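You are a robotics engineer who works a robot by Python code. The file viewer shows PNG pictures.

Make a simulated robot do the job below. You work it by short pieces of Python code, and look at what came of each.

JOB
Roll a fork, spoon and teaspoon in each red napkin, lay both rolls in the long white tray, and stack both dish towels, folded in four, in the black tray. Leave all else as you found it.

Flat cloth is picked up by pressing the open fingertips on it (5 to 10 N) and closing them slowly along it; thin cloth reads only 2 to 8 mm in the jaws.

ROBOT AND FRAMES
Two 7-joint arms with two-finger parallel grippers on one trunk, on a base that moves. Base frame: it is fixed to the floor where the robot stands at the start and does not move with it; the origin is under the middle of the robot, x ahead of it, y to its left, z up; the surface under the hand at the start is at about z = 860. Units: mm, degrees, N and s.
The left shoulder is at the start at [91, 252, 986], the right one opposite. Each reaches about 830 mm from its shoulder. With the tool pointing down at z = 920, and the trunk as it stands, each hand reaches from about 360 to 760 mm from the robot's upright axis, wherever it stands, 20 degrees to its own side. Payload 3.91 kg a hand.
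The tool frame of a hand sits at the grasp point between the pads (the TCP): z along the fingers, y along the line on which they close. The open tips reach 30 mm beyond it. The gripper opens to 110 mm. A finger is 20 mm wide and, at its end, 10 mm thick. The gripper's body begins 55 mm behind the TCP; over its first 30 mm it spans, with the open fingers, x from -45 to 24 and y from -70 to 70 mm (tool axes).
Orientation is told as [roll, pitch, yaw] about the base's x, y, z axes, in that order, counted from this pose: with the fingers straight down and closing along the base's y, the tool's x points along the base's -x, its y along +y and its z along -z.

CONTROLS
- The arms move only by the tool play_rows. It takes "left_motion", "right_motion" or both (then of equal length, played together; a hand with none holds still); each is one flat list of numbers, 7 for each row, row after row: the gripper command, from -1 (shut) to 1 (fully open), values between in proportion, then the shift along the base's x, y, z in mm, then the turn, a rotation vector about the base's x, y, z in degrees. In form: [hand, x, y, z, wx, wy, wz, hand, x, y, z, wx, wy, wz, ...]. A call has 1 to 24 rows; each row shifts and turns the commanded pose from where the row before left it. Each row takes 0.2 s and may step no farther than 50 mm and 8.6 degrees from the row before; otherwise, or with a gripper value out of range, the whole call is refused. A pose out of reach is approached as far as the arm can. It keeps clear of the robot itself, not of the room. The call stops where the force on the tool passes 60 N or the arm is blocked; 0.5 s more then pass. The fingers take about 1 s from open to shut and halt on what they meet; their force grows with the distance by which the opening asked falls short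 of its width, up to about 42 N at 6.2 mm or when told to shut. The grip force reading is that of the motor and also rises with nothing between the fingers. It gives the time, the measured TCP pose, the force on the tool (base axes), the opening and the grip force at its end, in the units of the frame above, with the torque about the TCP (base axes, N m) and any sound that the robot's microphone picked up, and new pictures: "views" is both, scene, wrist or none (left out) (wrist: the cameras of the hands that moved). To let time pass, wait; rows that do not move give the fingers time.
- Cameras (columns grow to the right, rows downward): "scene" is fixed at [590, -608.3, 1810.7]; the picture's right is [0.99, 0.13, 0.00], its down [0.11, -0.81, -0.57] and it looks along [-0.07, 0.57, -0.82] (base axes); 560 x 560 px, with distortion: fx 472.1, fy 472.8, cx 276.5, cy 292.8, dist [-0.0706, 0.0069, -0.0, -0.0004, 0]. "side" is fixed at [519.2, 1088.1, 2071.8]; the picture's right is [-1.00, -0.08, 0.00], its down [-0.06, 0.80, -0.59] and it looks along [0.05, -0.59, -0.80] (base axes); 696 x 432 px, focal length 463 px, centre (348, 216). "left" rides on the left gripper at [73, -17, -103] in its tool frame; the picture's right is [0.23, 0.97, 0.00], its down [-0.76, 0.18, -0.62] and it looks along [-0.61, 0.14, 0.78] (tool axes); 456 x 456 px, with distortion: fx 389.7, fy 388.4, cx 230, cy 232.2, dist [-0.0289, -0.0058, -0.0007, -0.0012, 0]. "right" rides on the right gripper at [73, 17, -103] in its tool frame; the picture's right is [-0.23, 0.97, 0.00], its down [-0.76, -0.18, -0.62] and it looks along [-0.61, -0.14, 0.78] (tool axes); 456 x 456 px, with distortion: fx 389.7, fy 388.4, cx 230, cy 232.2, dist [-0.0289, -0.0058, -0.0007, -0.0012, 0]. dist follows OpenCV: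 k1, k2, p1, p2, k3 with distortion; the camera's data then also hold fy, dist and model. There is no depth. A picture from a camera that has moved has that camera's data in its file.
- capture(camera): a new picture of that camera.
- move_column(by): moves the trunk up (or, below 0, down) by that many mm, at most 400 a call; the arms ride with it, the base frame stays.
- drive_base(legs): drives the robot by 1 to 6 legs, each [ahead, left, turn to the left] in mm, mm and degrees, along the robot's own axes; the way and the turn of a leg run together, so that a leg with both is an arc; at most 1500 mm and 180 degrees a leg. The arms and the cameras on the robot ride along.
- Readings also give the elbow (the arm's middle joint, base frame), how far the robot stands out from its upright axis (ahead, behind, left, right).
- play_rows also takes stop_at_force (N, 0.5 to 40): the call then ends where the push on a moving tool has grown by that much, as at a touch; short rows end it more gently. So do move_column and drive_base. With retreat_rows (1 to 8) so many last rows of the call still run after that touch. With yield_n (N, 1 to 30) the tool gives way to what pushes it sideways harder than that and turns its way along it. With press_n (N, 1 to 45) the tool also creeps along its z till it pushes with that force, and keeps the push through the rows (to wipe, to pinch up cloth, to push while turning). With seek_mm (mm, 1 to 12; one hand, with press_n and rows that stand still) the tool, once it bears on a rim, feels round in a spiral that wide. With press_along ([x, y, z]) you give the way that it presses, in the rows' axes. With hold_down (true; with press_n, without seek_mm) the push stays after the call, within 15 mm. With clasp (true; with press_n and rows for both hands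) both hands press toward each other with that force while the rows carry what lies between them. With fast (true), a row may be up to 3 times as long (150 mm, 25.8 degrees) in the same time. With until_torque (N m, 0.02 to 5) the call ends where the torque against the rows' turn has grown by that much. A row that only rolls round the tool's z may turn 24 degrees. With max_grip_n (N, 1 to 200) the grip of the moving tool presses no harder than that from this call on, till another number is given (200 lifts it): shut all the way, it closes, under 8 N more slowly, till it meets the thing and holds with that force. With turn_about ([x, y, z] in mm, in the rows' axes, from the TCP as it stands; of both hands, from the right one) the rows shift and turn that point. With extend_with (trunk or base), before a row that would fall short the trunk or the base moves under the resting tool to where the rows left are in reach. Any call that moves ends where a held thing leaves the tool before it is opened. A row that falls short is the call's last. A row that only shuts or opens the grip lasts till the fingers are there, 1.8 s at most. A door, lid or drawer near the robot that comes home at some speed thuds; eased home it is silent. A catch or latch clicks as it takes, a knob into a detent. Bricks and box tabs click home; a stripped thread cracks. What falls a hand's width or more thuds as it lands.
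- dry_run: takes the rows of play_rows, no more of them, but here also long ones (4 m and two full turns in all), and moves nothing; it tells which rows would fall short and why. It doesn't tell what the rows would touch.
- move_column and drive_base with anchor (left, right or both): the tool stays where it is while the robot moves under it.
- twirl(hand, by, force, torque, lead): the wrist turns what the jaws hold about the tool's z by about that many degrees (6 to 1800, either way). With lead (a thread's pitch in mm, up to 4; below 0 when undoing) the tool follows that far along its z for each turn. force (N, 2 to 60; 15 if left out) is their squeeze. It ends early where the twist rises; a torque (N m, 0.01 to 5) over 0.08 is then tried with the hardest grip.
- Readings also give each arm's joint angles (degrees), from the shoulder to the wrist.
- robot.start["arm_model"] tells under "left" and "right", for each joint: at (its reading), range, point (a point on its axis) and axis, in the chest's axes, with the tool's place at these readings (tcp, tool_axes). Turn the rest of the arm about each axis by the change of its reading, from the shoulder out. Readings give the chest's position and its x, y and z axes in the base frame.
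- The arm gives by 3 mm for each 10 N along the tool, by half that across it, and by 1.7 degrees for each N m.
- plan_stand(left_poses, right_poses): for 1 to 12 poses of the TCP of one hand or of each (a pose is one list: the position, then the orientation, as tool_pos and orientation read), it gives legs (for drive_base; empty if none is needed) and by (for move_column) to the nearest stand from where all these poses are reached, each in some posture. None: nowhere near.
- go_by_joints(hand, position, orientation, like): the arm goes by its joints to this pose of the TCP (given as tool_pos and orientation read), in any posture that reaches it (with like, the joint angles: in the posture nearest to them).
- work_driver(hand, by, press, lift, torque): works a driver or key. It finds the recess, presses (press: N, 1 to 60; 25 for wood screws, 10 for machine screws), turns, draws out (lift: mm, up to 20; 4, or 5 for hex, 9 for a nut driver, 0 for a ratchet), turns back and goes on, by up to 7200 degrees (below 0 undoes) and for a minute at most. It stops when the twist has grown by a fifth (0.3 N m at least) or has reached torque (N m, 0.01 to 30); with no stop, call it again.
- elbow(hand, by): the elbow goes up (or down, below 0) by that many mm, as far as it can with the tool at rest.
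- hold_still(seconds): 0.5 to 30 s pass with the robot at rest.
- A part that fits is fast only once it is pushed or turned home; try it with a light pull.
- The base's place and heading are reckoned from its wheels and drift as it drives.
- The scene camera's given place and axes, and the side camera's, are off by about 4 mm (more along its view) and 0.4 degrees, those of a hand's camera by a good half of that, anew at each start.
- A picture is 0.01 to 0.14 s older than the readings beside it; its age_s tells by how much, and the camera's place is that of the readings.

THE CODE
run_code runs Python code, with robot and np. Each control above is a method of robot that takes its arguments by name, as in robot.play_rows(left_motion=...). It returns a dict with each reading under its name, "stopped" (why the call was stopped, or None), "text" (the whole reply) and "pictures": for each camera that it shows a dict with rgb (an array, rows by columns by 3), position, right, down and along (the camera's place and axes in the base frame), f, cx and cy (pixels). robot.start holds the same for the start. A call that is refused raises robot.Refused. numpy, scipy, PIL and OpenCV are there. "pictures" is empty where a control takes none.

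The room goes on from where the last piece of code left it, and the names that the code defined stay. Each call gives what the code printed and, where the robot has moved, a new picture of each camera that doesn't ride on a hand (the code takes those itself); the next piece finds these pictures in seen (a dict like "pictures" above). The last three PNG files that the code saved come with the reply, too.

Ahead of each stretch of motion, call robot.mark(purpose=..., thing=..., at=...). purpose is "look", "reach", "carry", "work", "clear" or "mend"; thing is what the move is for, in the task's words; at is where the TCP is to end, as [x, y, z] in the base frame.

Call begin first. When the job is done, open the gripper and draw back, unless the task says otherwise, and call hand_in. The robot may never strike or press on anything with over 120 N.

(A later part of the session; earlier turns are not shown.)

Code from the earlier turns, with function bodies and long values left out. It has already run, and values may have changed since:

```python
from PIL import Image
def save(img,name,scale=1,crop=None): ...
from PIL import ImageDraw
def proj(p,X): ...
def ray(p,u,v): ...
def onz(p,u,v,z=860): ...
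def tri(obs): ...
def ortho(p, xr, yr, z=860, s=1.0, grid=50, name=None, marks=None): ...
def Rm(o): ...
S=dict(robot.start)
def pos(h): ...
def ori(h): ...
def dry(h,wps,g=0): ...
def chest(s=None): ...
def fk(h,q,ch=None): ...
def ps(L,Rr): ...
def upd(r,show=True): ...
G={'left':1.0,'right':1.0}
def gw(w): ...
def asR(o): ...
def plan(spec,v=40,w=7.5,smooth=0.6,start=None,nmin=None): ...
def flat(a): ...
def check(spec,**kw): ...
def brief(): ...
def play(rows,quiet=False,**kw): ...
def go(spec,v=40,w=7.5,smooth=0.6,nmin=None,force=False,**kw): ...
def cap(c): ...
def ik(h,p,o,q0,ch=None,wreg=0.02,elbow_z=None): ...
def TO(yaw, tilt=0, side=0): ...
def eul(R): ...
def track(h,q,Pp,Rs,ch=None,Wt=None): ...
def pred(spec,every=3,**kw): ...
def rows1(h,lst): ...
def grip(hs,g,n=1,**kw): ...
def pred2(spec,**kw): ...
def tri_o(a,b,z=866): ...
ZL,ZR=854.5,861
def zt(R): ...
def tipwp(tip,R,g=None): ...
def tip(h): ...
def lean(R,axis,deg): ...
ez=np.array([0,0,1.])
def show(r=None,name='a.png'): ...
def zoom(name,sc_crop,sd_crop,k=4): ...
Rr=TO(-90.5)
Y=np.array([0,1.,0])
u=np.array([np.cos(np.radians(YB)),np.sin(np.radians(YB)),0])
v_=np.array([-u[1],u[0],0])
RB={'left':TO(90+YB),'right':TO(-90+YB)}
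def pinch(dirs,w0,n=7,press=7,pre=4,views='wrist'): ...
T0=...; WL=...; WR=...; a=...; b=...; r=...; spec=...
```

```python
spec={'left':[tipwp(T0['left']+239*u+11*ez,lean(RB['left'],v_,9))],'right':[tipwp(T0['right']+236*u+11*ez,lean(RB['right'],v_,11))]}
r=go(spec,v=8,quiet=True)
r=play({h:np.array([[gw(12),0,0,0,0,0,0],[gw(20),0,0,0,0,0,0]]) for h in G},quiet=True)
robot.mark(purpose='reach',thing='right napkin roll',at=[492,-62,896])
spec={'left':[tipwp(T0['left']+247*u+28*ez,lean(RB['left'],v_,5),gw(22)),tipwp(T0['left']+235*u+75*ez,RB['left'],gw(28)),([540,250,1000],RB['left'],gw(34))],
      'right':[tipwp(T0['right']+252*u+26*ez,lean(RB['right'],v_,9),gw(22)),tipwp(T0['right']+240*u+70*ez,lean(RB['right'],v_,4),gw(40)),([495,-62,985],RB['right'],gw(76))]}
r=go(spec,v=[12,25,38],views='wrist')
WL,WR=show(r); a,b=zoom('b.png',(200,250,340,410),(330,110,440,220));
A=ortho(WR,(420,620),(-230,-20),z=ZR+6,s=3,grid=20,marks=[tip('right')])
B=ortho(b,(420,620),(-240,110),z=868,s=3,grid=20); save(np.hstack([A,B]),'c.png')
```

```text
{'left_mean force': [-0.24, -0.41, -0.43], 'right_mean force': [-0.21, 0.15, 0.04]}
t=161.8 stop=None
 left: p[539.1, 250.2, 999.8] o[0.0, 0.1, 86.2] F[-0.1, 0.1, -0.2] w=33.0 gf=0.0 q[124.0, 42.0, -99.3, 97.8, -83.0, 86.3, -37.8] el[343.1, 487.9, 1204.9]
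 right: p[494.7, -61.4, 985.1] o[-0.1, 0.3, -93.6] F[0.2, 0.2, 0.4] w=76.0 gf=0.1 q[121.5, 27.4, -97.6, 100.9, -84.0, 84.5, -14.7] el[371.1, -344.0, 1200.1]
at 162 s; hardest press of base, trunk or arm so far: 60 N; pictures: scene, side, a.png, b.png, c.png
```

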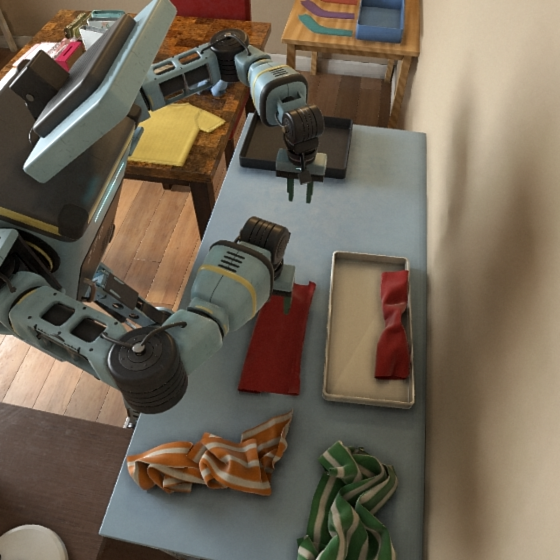

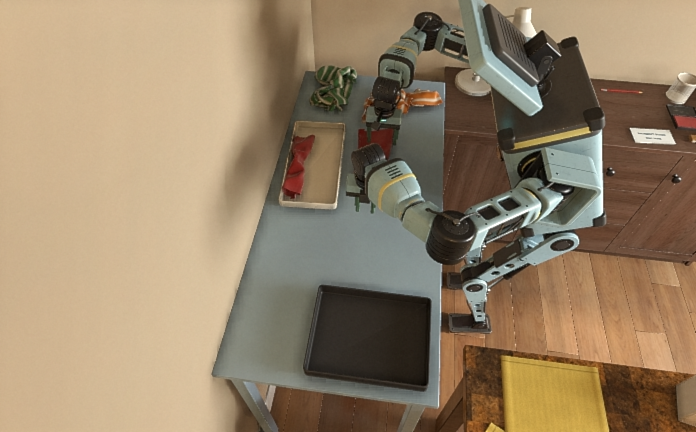

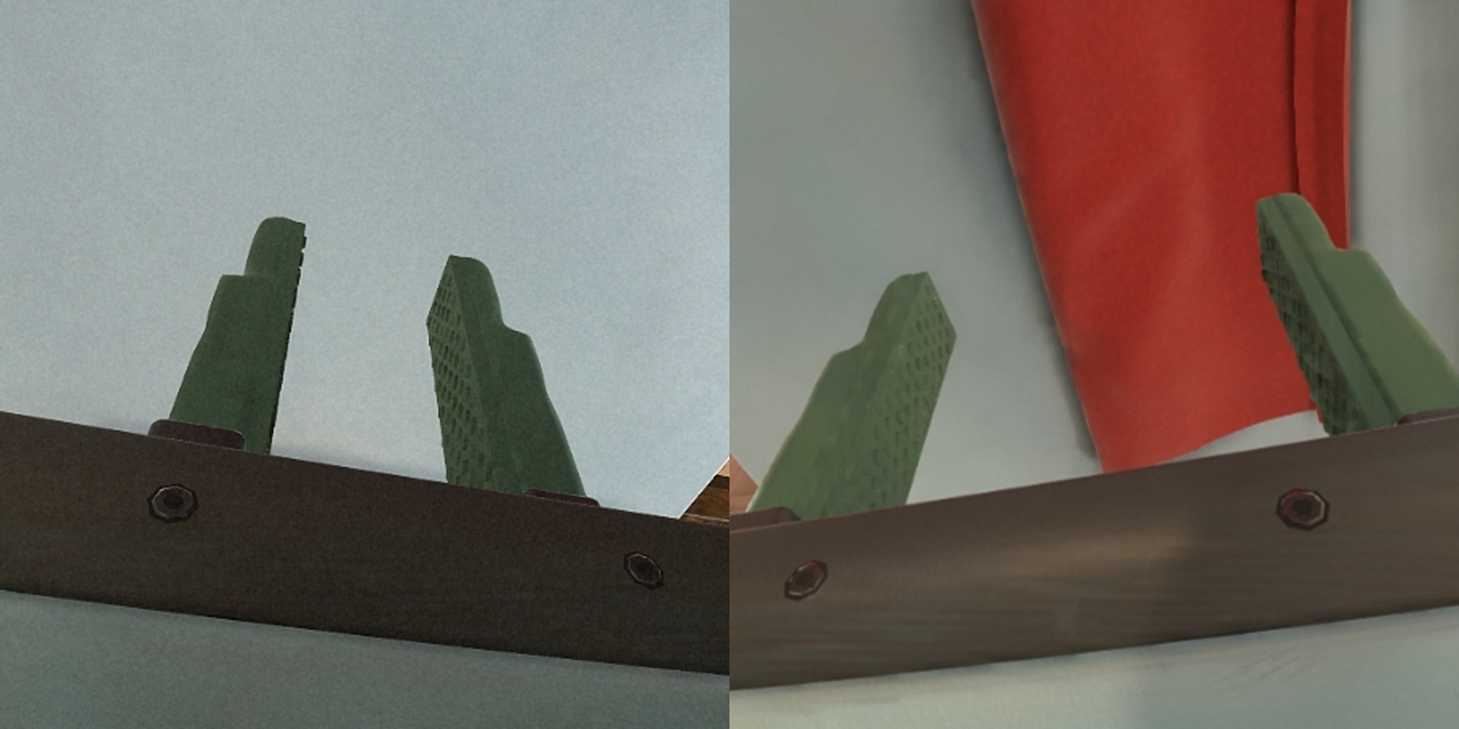

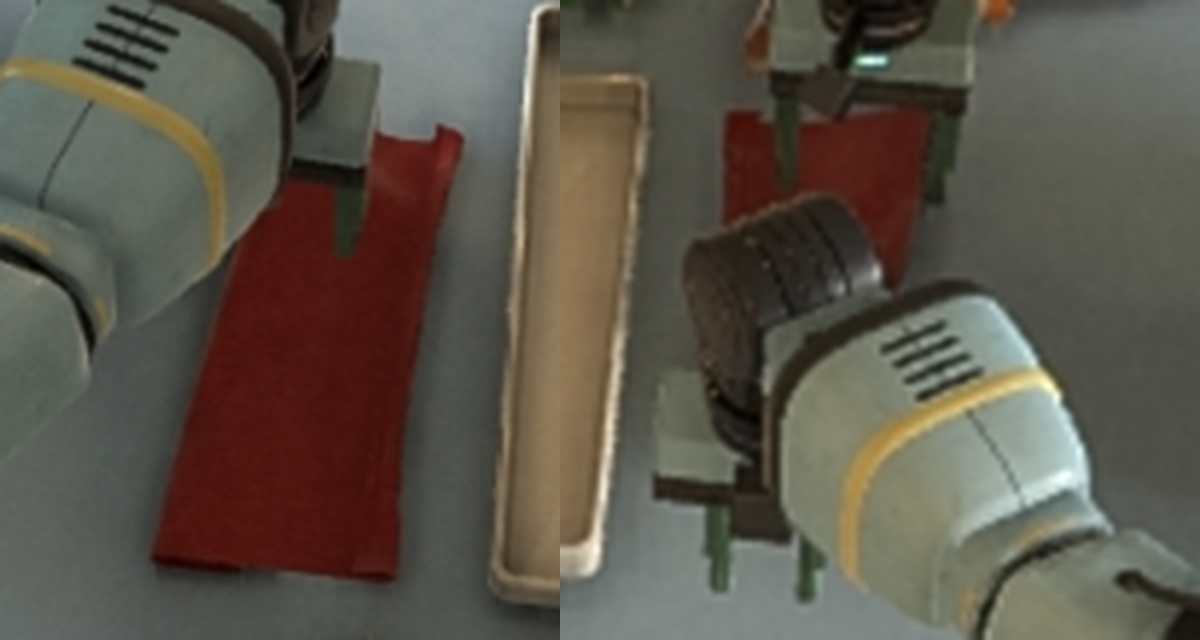

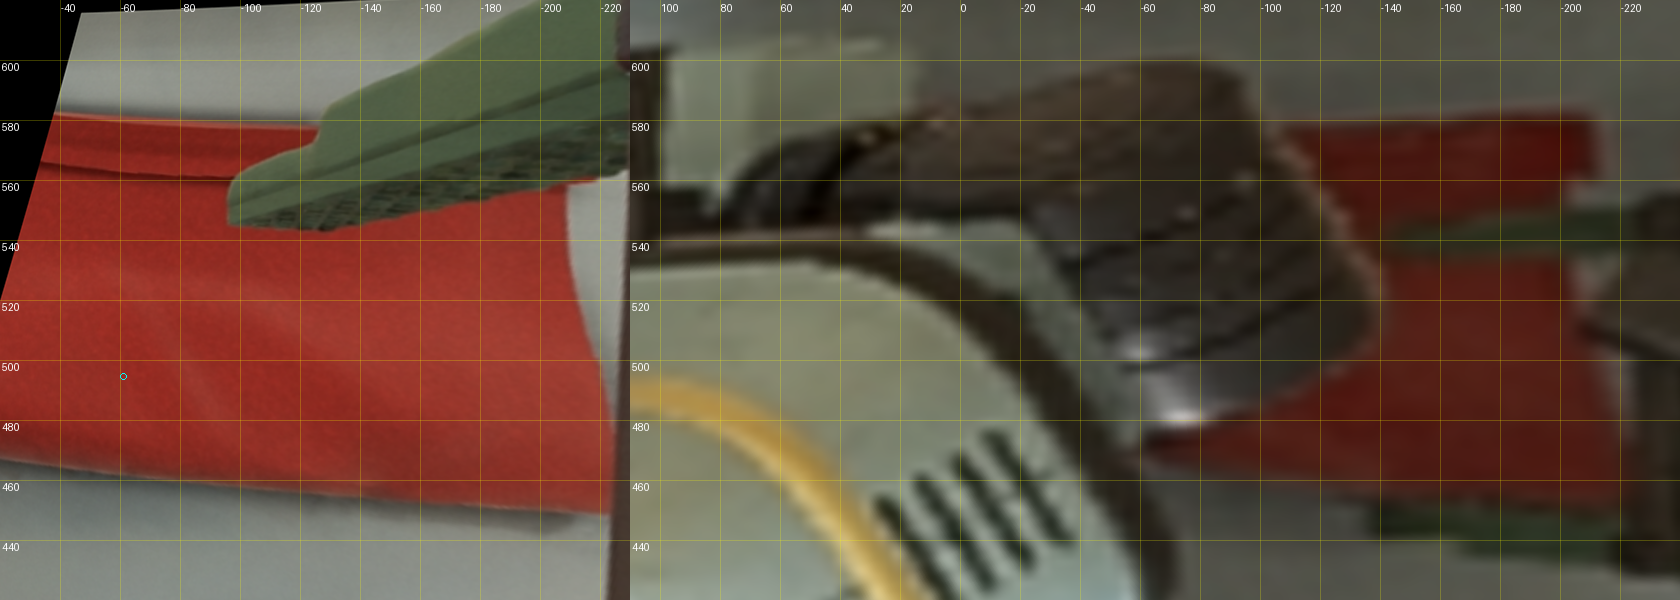

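```python
spec={'right':[([493,-56,935],TO(-94.5),gw(73)),([493,-56,896],None)]}
r=go(spec,v=[30,15],views='wrist',quiet=True); W0=r['pictures']['right']
rows=[[gw(w),dx,0,0,0,0,0] for w,dx in [(62,0),(51,0),(40,0),(29,0),(18,0),(0,0),(0,0)]]
r=play({'right':np.array(rows,float)},max_grip_n=16,views='wrist'); W1=r['pictures']['right']
if S['right_gripper_width']>3.5:
    robot.mark(purpose='carry',thing='right napkin roll',at=[692,-8,903])
    r=play(rows1('right',[[-1,0,0,5],[-1,2,0,10],[-1,4,1,15],[-1,6,2,15],[-1,8,3,15],[-1,8,3,15],[-1,6,2,12],[-1,0,0,0],[-1,0,0,0]]),views='wrist')
save(np.hstack([W0['rgb'],W1['rgb'],r['pictures']['right']['rgb']]),'a.png',1.2)
zoom('b.png',(200,250,340,410),(330,100,440,210));
```

```text
{'left_mean force': [0.03, -0.05, -0.36], 'right_mean force': [0.14, -0.25, 0.61]}
t=167.3 stop=None
 left: p[539.2, 249.8, 999.7] o[0.1, 0.1, 86.2] F[0.0, 0.0, -0.4] w=33.0 gf=0.0 q[124.1, 41.9, -99.2, 97.7, -82.9, 86.5, -37.7] el[343.1, 487.9, 1204.9]
 right: p[493.4, -56.2, 896.6] o[0.1, -0.1, -94.1] F[0.2, -0.1, 1.6] w=9.8 gf=17.1 q[114.3, 25.4, -103.3, 99.3, -92.1, 77.0, -12.7] el[378.1, -333.2, 1157.0]
{'left_mean force': [0.03, -0.09, -0.34], 'right_mean force': [0.23, -0.22, -0.84]}
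t=169.2 stop=None
 left: p[539.4, 249.7, 999.6] o[0.1, 0.1, 86.2] F[0.1, -0.1, -0.4] w=33.0 gf=0.0 q[124.1, 41.9, -99.2, 97.7, -82.9, 86.5, -37.7] el[343.1, 487.9, 1204.9]
 right: p[527.1, -45.2, 983.0] o[0.0, -0.1, -94.1] F[0.2, -0.4, -1.0] w=9.5 gf=16.8 q[120.7, 22.4, -97.3, 91.6, -84.1, 85.2, -18.4] el[382.0, -316.0, 1196.0]
at 170 s; hardest press of base, trunk or arm so far: 60 N; pictures: scene, side, a.png, b.png
```

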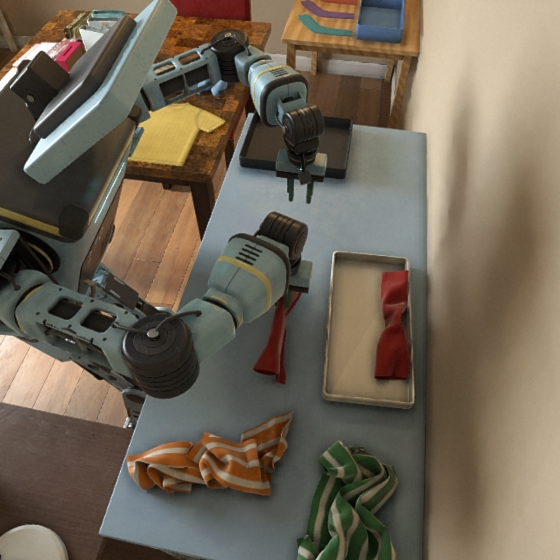

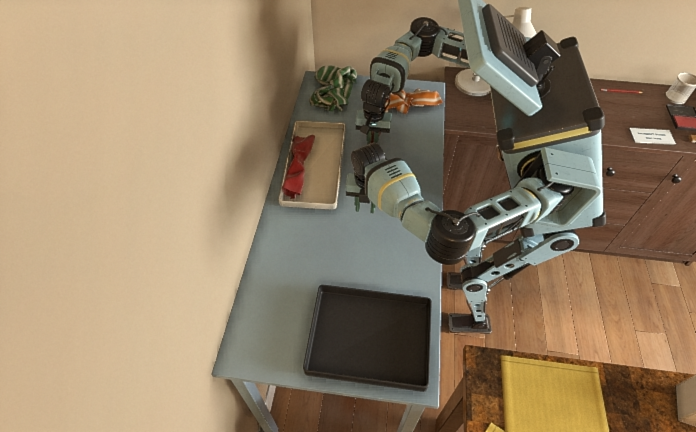

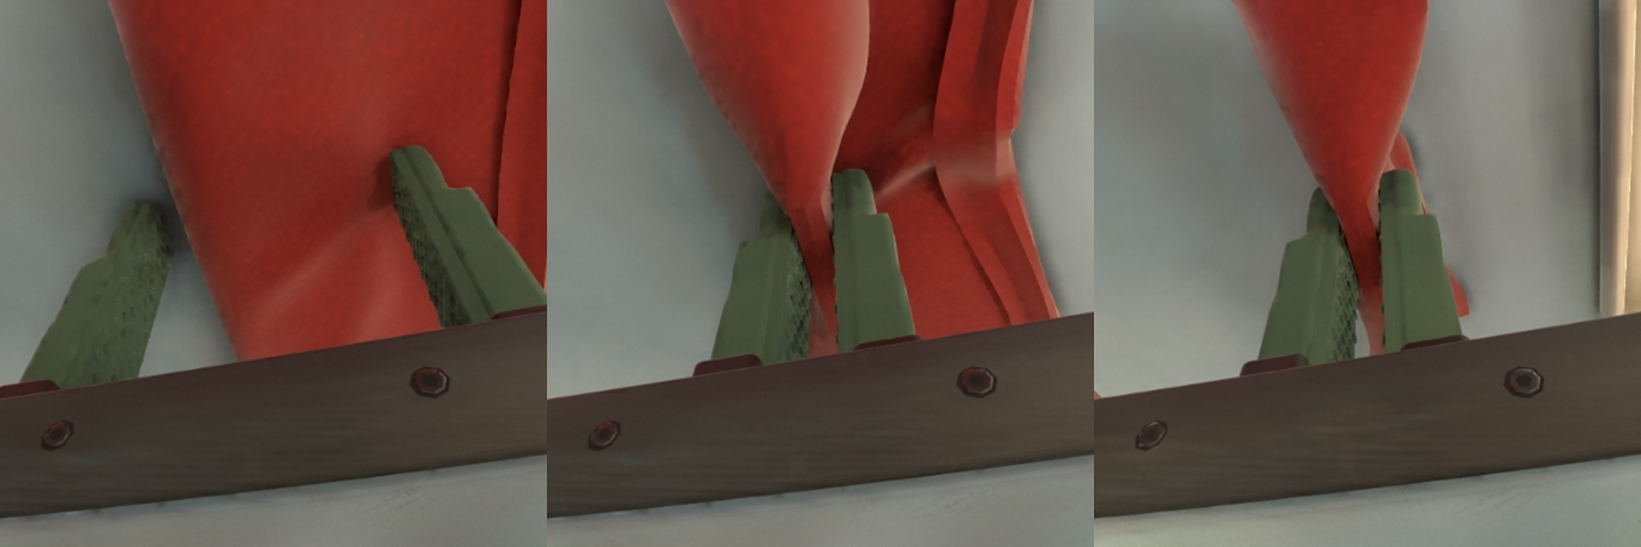

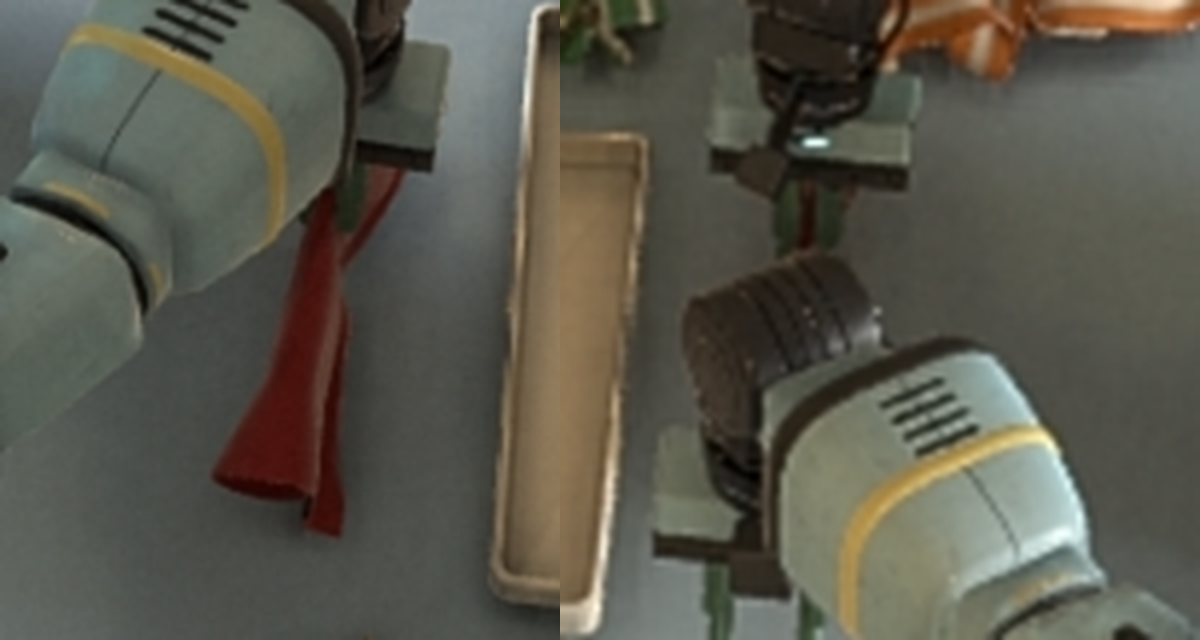

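```python
r=go({'right':[([560,-36,1012],TO(-90.5))]},v=14,quiet=True)
r=upd(robot.drive_base(legs=[[72,32,0]]),False); print(S['robot x, y, heading'],S['stopped'])
spec={'right':[([655,-5,1005],TO(-90.5)),([658,-5,985],None)]}
print(check({'right':spec['right']+[([706,-5,903],lean(TO(-90.5),Y,6))]}))
r=go(spec,v=14,views='wrist')
WR=r['pictures']['right']
save(WR['rgb'],'a.png',1.6)
a,b=zoom('b.png',(290,220,440,420),(260,100,380,230))
```

```text
[85.2, 74.3, -1.1] None
every row is in reach
t=175.8 stop=None
 left: p[609.7, 281.1, 999.4] o[0.1, 0.1, 86.1] F[-0.1, 0.0, -0.1] w=33.0 gf=0.0 q[124.1, 41.8, -99.2, 97.6, -82.9, 86.5, -37.8] el[414.2, 518.8, 1205.0]
 right: p[656.9, -4.7, 985.1] o[-0.1, 0.0, -90.5] F[0.1, -0.2, -1.1] w=9.5 gf=16.4 q[119.3, 15.2, -96.3, 73.1, -83.7, 86.7, -33.1] el[463.1, -244.1, 1190.0]
at 176 s; hardest press of base, trunk or arm so far: 60 N; pictures: scene, side, a.png, b.png
```

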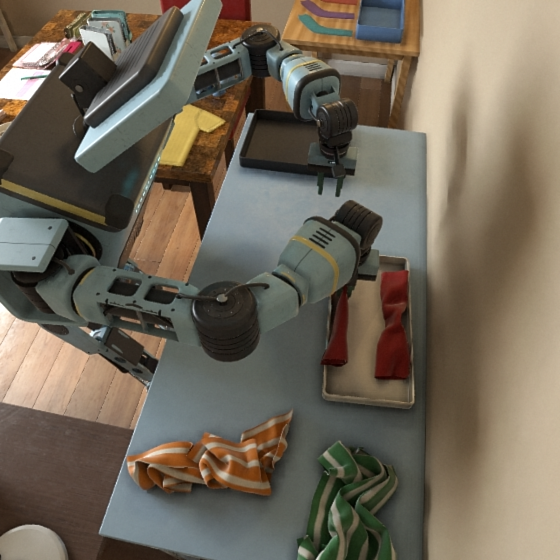

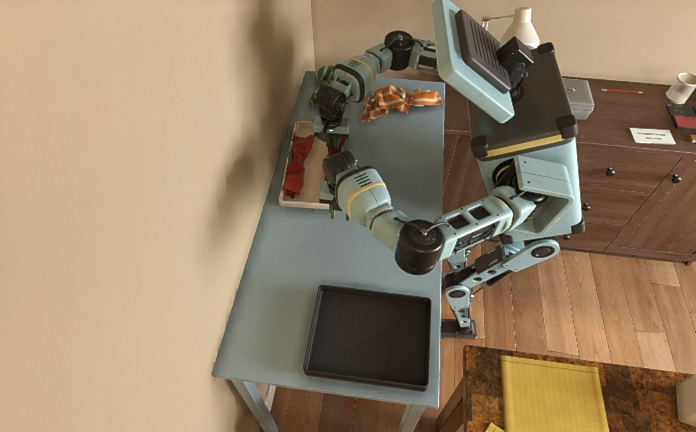

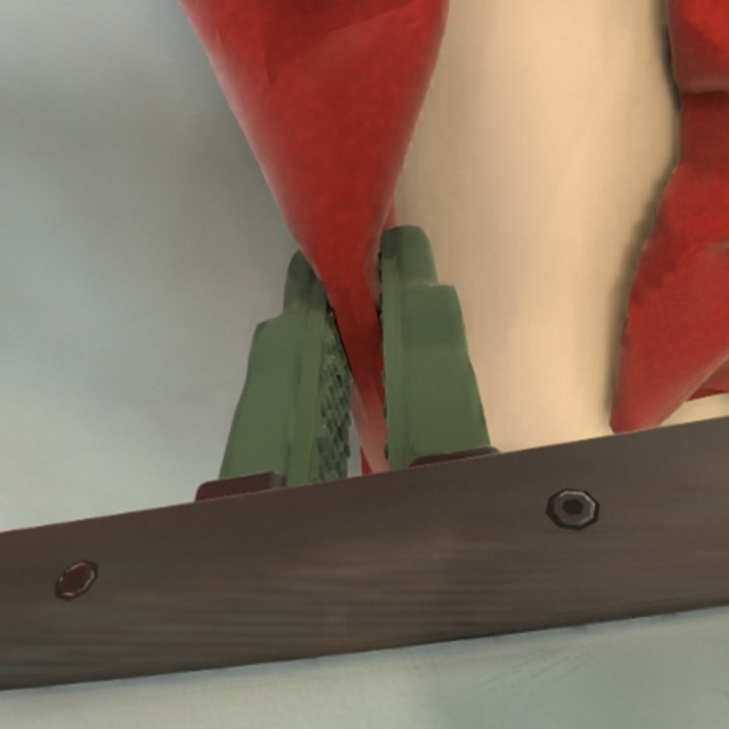

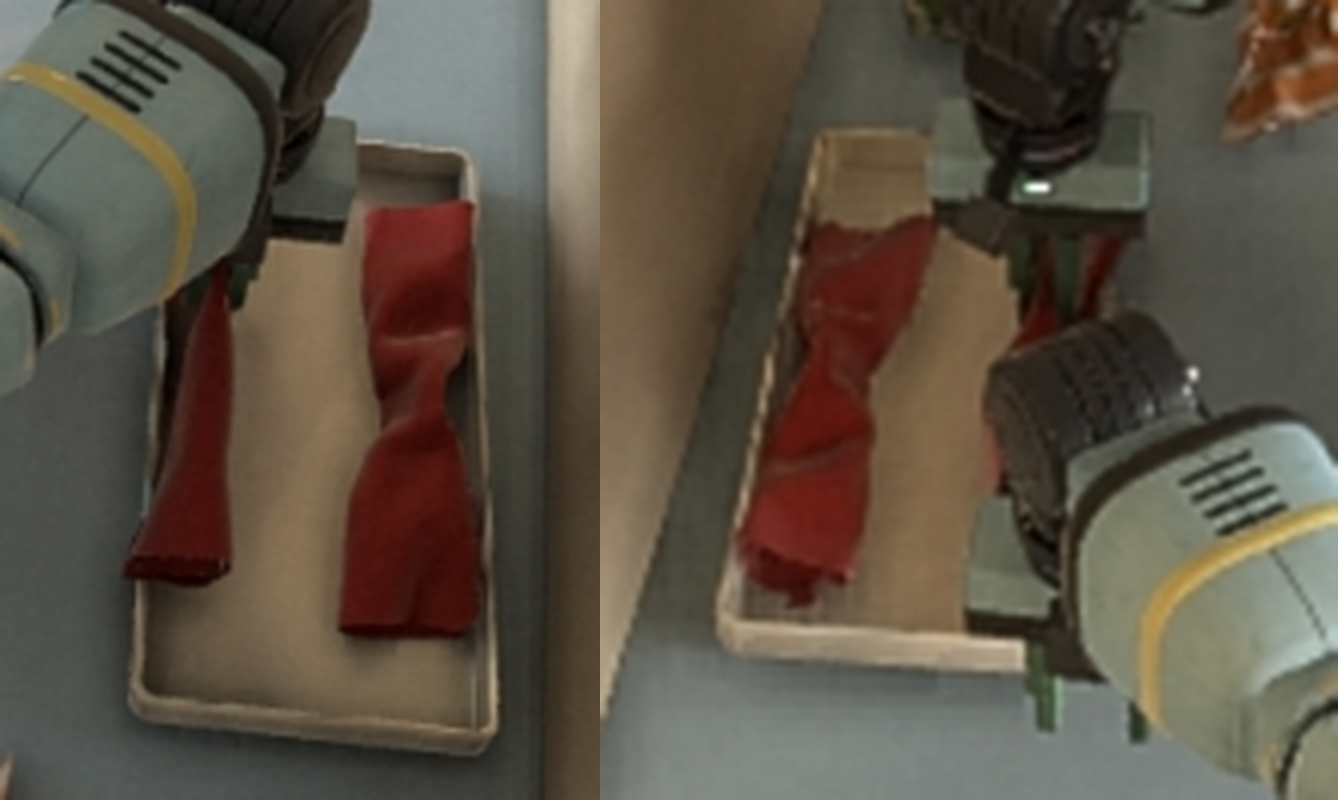

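```python
spec={'right':[([688,-5,968],None),([706,-5,940],lean(Rr,Y,3)),([710,-5,918],lean(Rr,Y,5)),([709,-5,905],lean(Rr,Y,6))]}
r=go(spec,v=[14,12,10,7],views='wrist')
WR=r['pictures']['right']
save(WR['rgb'],'a.png',1.6)
a,b=zoom('b.png',(290,220,440,420),(260,100,380,230))
```

```text
t=179.2 stop=None
 left: p[609.7, 281.2, 999.2] o[0.1, 0.1, 86.1] F[0.1, 0.0, -0.2] w=33.0 gf=0.1 q[124.0, 41.8, -99.2, 97.6, -82.9, 86.5, -37.8] el[414.2, 518.8, 1205.0]
 right: p[708.9, -5.5, 905.4] o[-5.9, -0.1, -90.5] F[0.5, -0.4, 0.5] w=9.5 gf=16.6 q[110.0, 1.9, -97.4, 40.5, -83.4, 86.7, -52.3] el[468.8, -166.9, 1136.0]
at 180 s; hardest press of base, trunk or arm so far: 60 N; pictures: scene, side, a.png, b.png
```

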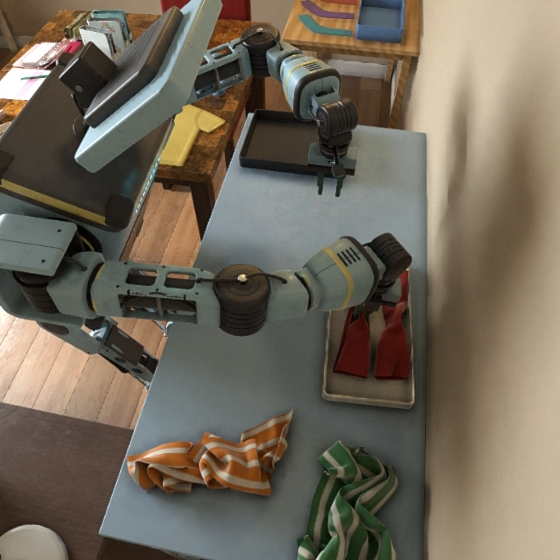

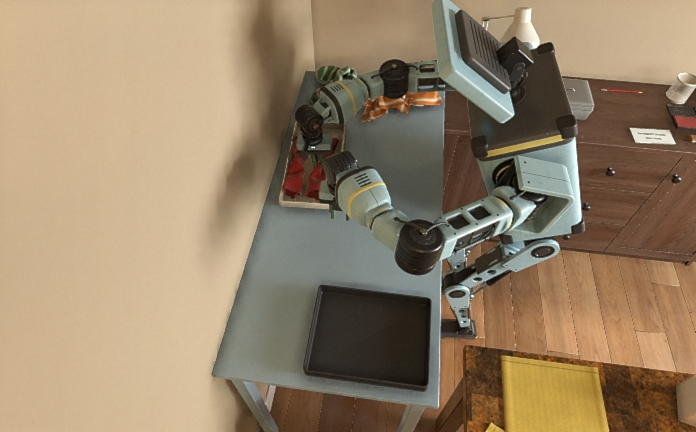

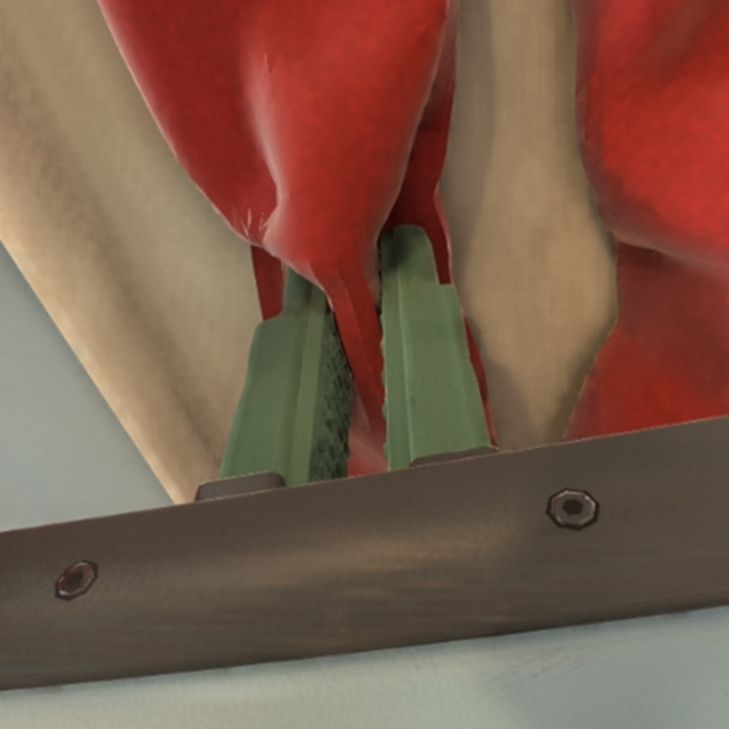

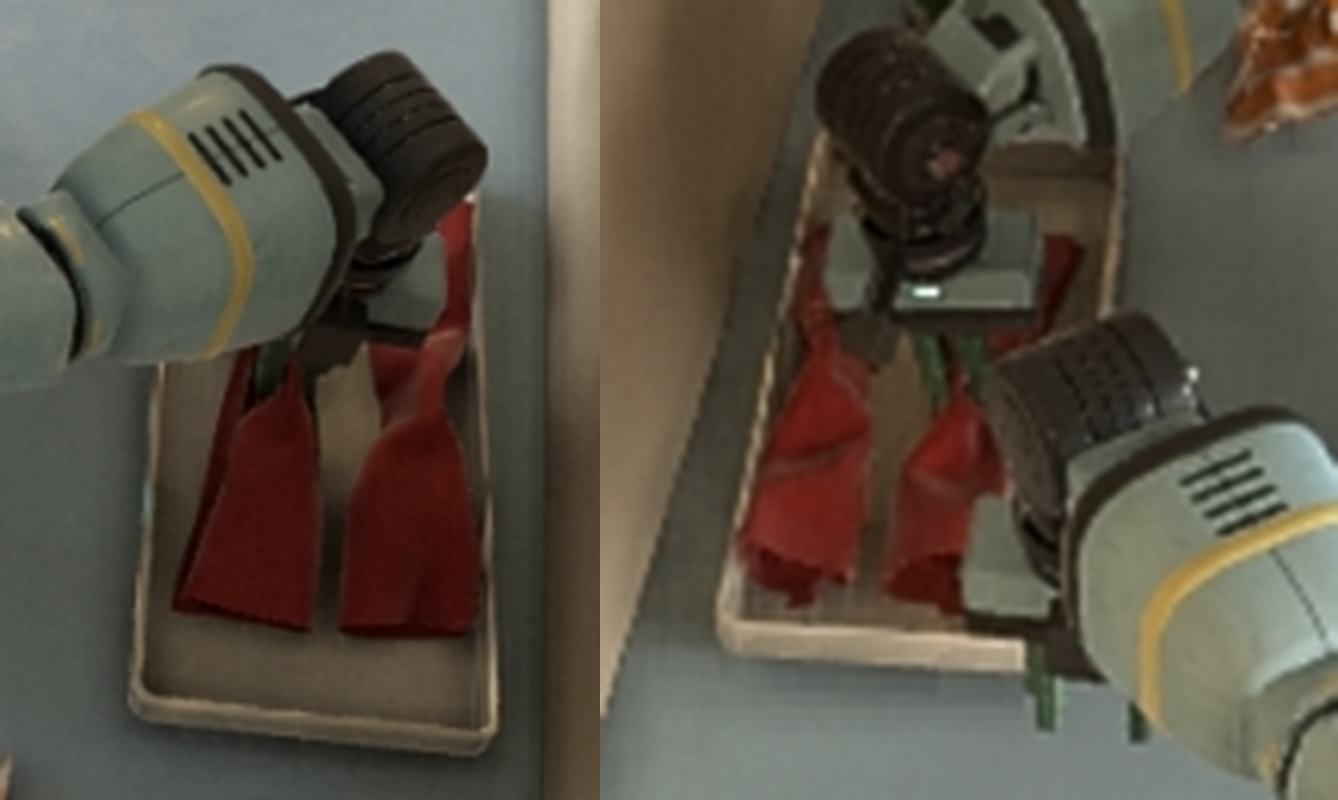

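```python
robot.mark(purpose='clear',thing='right napkin roll',at=[700,-10,975])
r=play(rows1('right',[[gw(18),0,0,0],[gw(28),-1,0,0],[gw(38),-1,0,0]]),max_grip_n=200,quiet=True)
robot.mark(purpose='reach',thing='orange dish towel, a corner',at=[565,-255,905])
spec={'right':[([705,-5,930],lean(Rr,Y,3)),([698,-12,980],Rr),([560,-235,1020],TO(-95),gw(40))]}
pred2(spec)
r=go(spec,v=[14,25,38],views='wrist')
WR=r['pictures']['right']; save(WR['rgb'],'a.png',2)
a,b=zoom('b.png',(290,220,440,420),(260,100,380,230))
save(b['rgb'],'c.png',7,(295,50,455,140))
```

```text
right az -53 2 lamp 205 minelz 1136 margins [ 45.  25.  50.  37.  80.  24. 120.] end [125.  57. -96. 107. -83.  91. -36.] [ 335. -446. 1200.] maxerr 0.2
t=184.1 stop=None
 left: p[609.8, 281.5, 999.1] o[0.1, 0.1, 86.2] F[0.0, 0.2, 0.1] w=33.0 gf=0.1 q[124.0, 41.8, -99.3, 97.6, -82.9, 86.4, -37.8] el[414.2, 518.8, 1205.0]
 right: p[560.1, -234.6, 1020.1] o[0.0, 0.4, -94.7] F[0.6, -0.2, 0.2] w=40.5 gf=0.0 q[125.4, 57.0, -96.4, 106.8, -83.1, 90.8, -36.9] el[334.0, -446.0, 1201.0]
at 184 s; hardest press of base, trunk or arm so far: 60 N; pictures: scene, side, a.png, b.png, c.png
```

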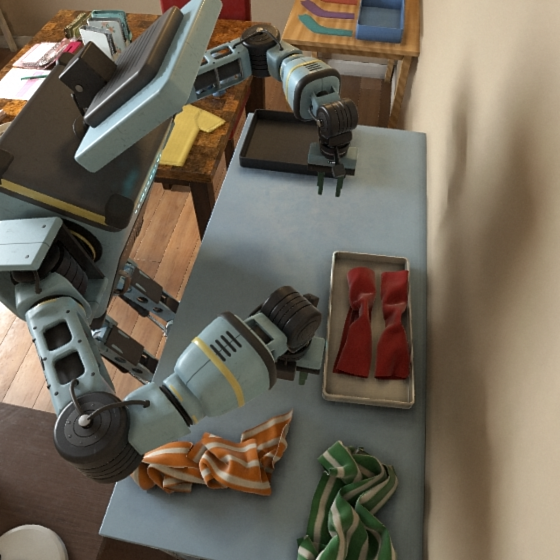

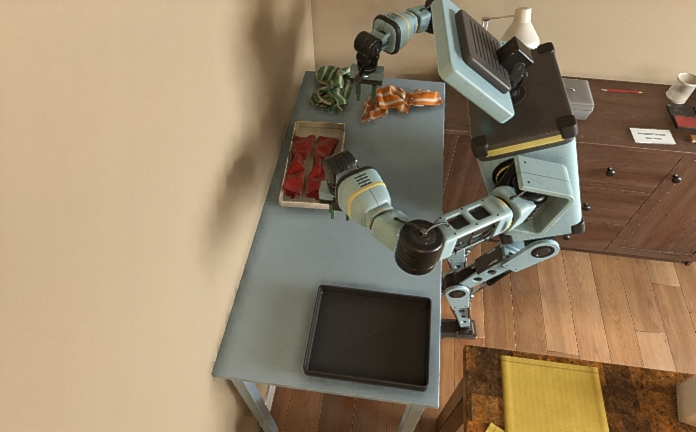

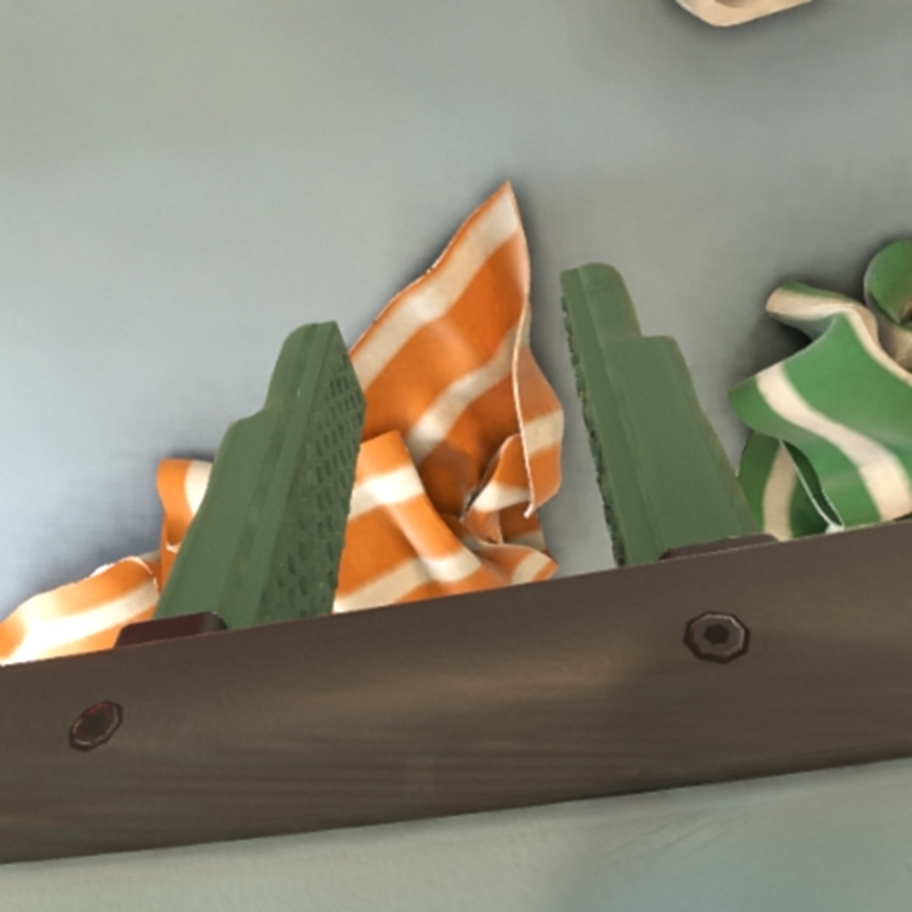

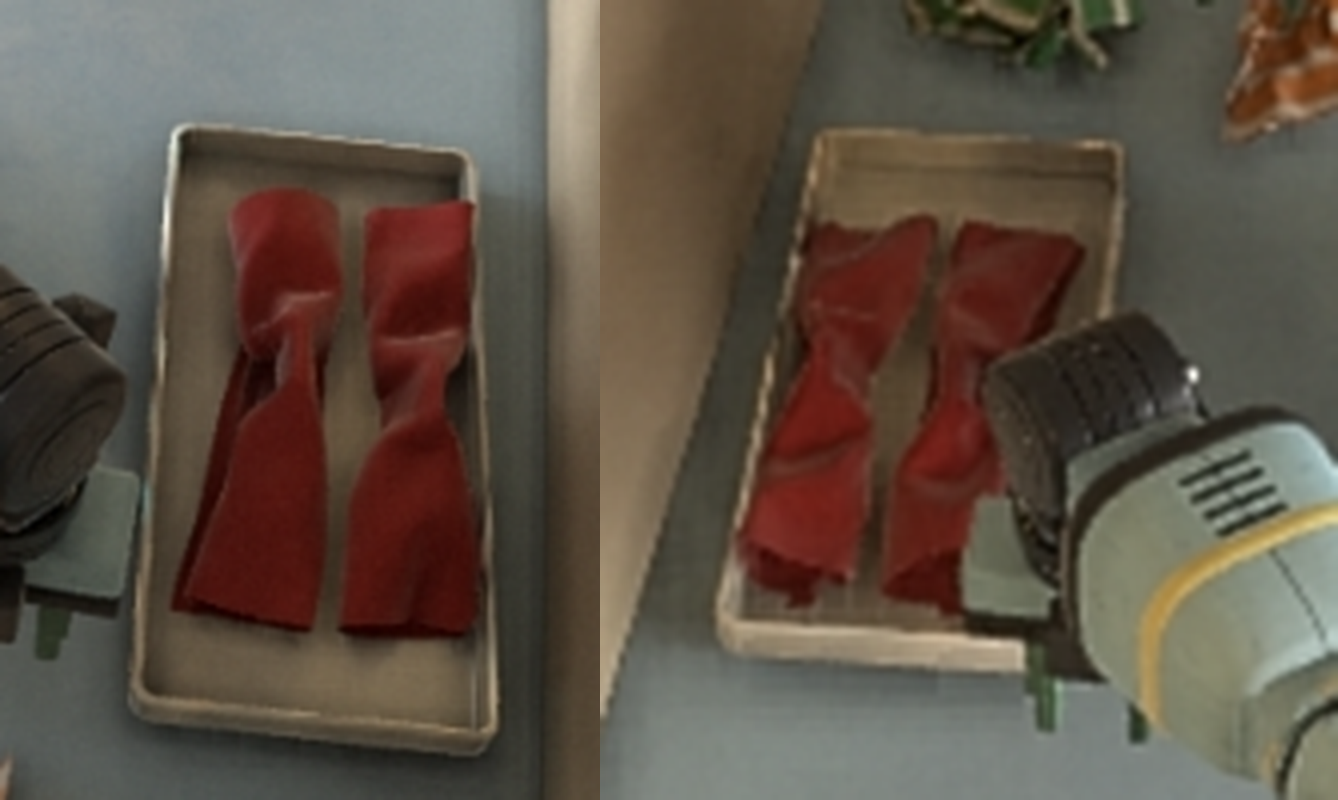

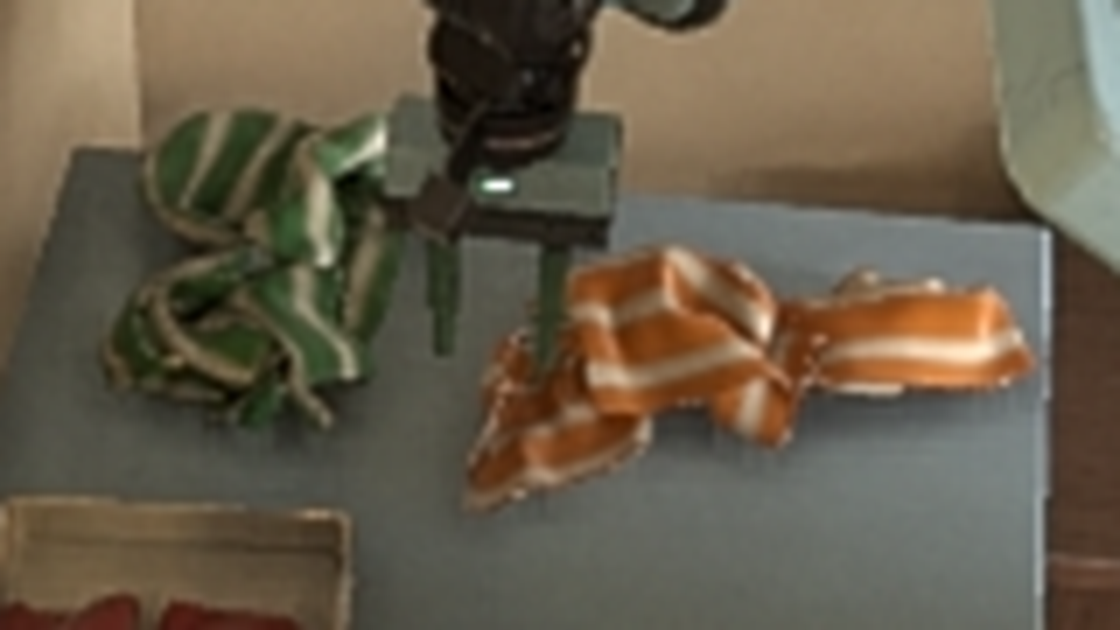

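```python
WO=WR; sc,sd=a,b
print(tri([(WO,255,91),(sc,292.3,410)])); print(tri([(WO,255,91),(sd,361.6,122.6)])); print(tri([(sc,292.3,410),(sd,361.6,122.6)]))
def gridzoom(p,crop,k,name=None,marks=None,gamma=1):
    im=p['rgb'].astype(float); im=np.clip((im/255)**gamma*255,0,255).astype(np.uint8)
    I=Image.fromarray(im).crop(crop); I=I.resize((int(I.width*k),int(I.height*k)),Image.LANCZOS); D=ImageDraw.Draw(I,'RGBA')
    st=10 if k>=6 else 20
    for x in range(int(np.ceil(crop[0]/st))*st,crop[2],st):
        c=(x+0.5-crop[0])*k; D.line([(c,0),(c,I.height)],fill=(255,255,0,45)); D.text((c+1,1),str(x),fill=(255,255,255,255))
    for y in range(int(np.ceil(crop[1]/st))*st,crop[3],st):
        c=(y+0.5-crop[1])*k; D.line([(0,c),(I.width,c)],fill=(255,255,0,45)); D.text((1,c+1),str(y),fill=(255,255,255,255))
    for m in (marks if marks is not None else []):
        uv=proj(p,m); c=((uv[0]+0.5-crop[0])*k,(uv[1]+0.5-crop[1])*k); D.ellipse([c[0]-4,c[1]-4,c[0]+4,c[1]+4],outline=(0,255,255,255))
    if name: I.save(name)
    return np.array(I)
gridzoom(WO,(160,70,300,290),4.5,'a.png');
gridzoom(sc,(190,400,310,505),9,'b.png');
```

```text
(array([ 573.84376596, -247.26708849,  871.78500846]), [1.737827537729692, 1.73782753772983])
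(array([ 571.64305914, -250.09074694,  863.15332622]), [0.11152461239291236, 0.1115246123931213])
(array([ 573.43497437, -245.63658605,  867.12134843]), [2.075541186381512, 2.075541186381584])
at 184 s; hardest press of base, trunk or arm so far: 60 N; pictures: a.png, b.png
```

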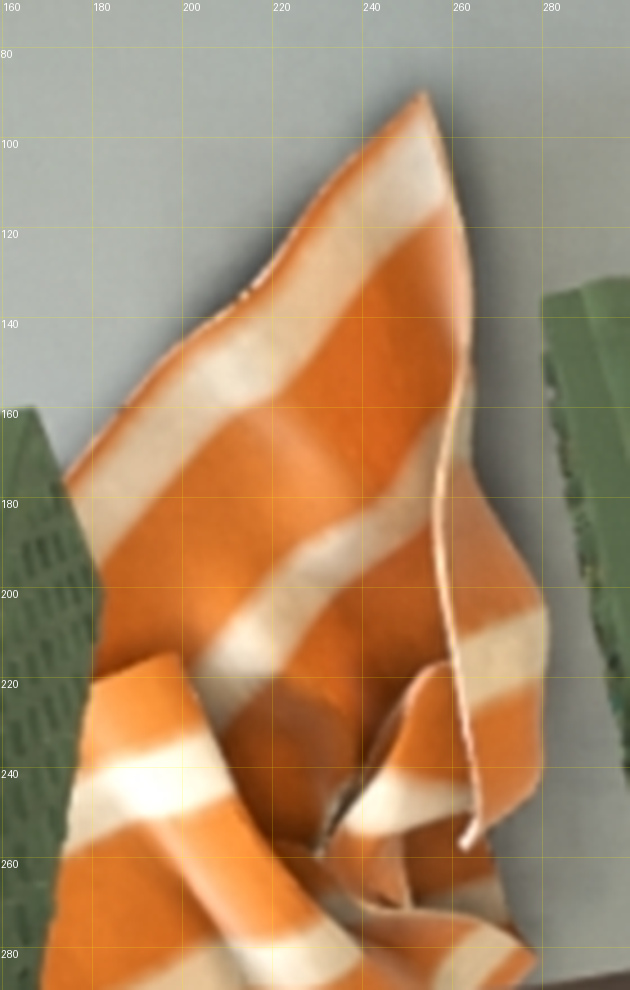

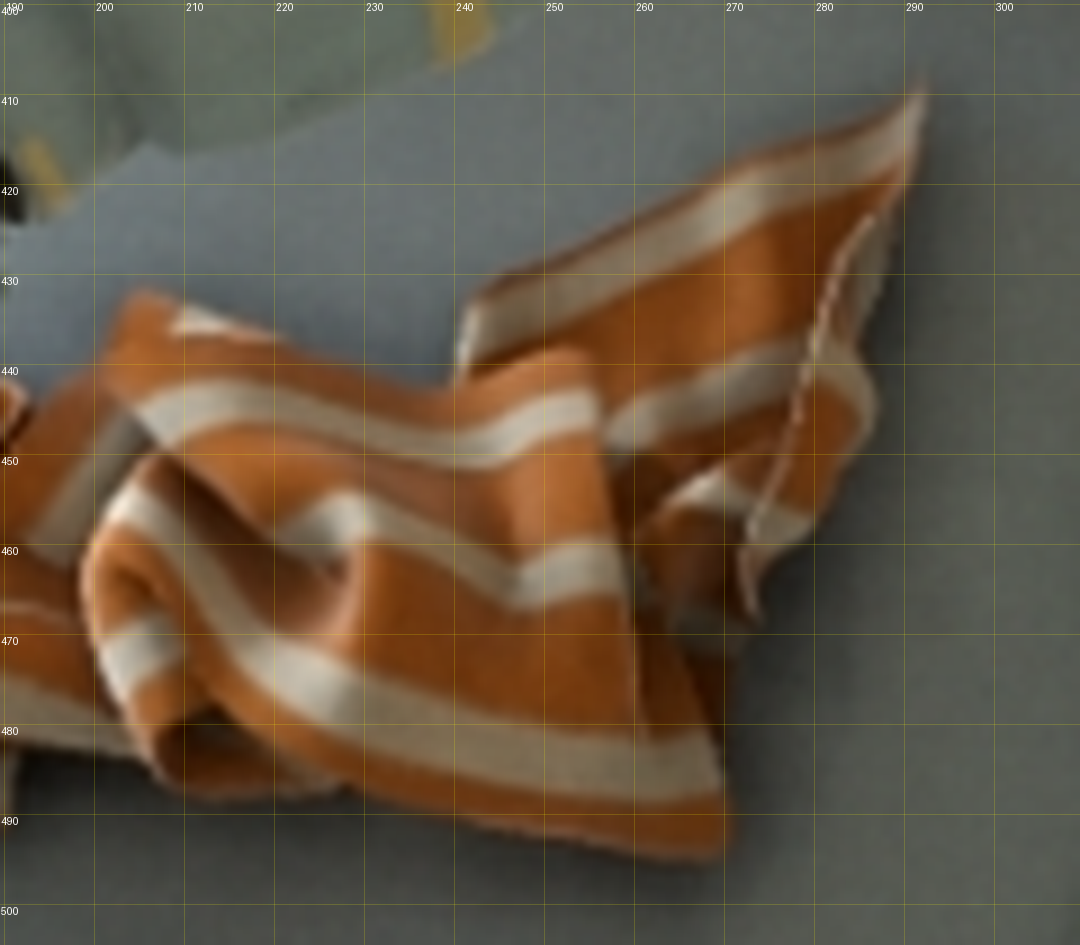

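```python
for w_,s_ in [((259.5,114),(289.7,418.3)),((262,153),(286.5,423.5)),((257,186),(282,431)),((260,210),(279.5,440)),((263,257),(273,467))]:
    X,e=tri([(WO,*w_),(sc,*s_)]); print(X.round(0),np.round(e,1))
ortho(WO,(480,620),(-340,-220),z=864,s=5,grid=20,name='a.png');
spec={'right':[([562,-264,900],TO(-90)),([555,-262,1100],TO(-90,-25)),([530,-150,1330],TO(-90,-65)),([510,30,1440],TO(-90,-85))]}
pred2(spec); print(check(spec))
```

```text
[ 571. -264.  868.] [0.8 0.8]
[ 567. -283.  888.] [0.6 0.6]
[ 559. -302.  896.] [1.8 1.8]
[ 556. -321.  897.] [2. 2.]
[ 548. -372.  890.] [4.3 4.3]
right az -63 -40 lamp 177 minelz 1164 margins [ 32.  63.  46.  37.  73.  24. 117.] end [138.  40. -70.  95. -27.  44. -32.] [ 376. -378. 1284.] maxerr 0.3
every row is in reach
at 184 s; hardest press of base, trunk or arm so far: 60 N; pictures: scene, side, a.png
```

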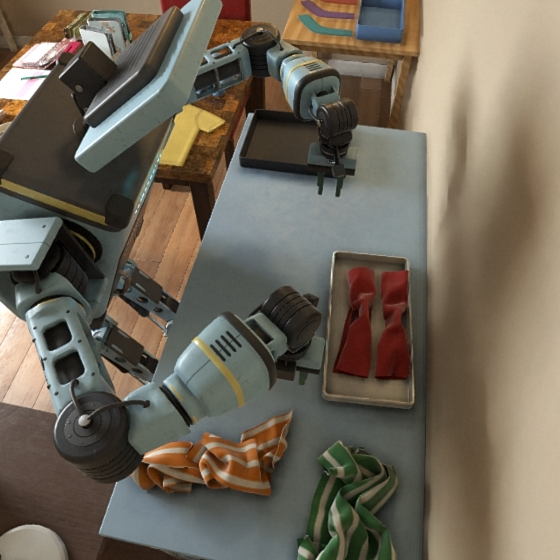

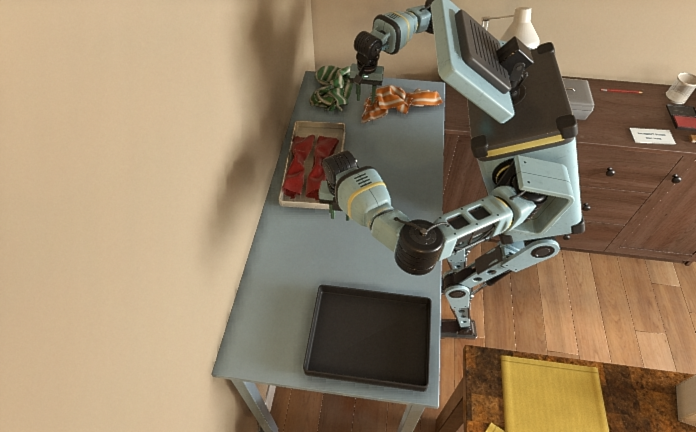

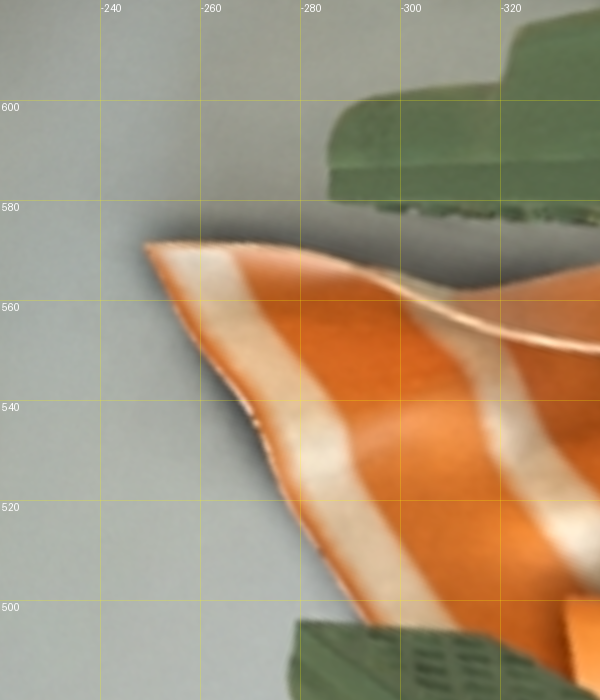

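```python
spec={'right':[([560,-268,925],TO(-92),gw(40)),([560,-270,896],None)]}
r=go(spec,v=[35,14],views='wrist',quiet=True); W0=r['pictures']['right']
robot.mark(purpose='work',thing='orange dish towel, pinch a corner',at=[560,-270,891])
r=pinch({'right':[0,0,0]},40)
save(np.hstack([W0['rgb'],r['pictures']['right']['rgb']]),'a.png',1.6)
```

```text
{'left_mean force': [-0.13, 0.1, -0.11], 'right_mean force': [-0.4, -0.86, 6.82]}
t=195.1 stop=None
 left: p[609.2, 281.4, 999.5] o[0.0, 0.1, 86.1] F[-0.1, 0.2, -0.1] w=33.0 gf=0.1 q[124.1, 41.8, -99.2, 97.6, -82.9, 86.5, -37.8] el[414.2, 518.8, 1205.0]
 right: p[559.8, -269.8, 891.8] o[0.0, -0.3, -92.2] F[-0.5, -1.2, 7.2] w=3.2 gf=7.4 q[113.2, 59.5, -102.9, 104.0, -94.1, 77.0, -43.8] el[325.0, -454.8, 1153.1]
at 195 s; hardest press of base, trunk or arm so far: 60 N; pictures: scene, side, a.png
```

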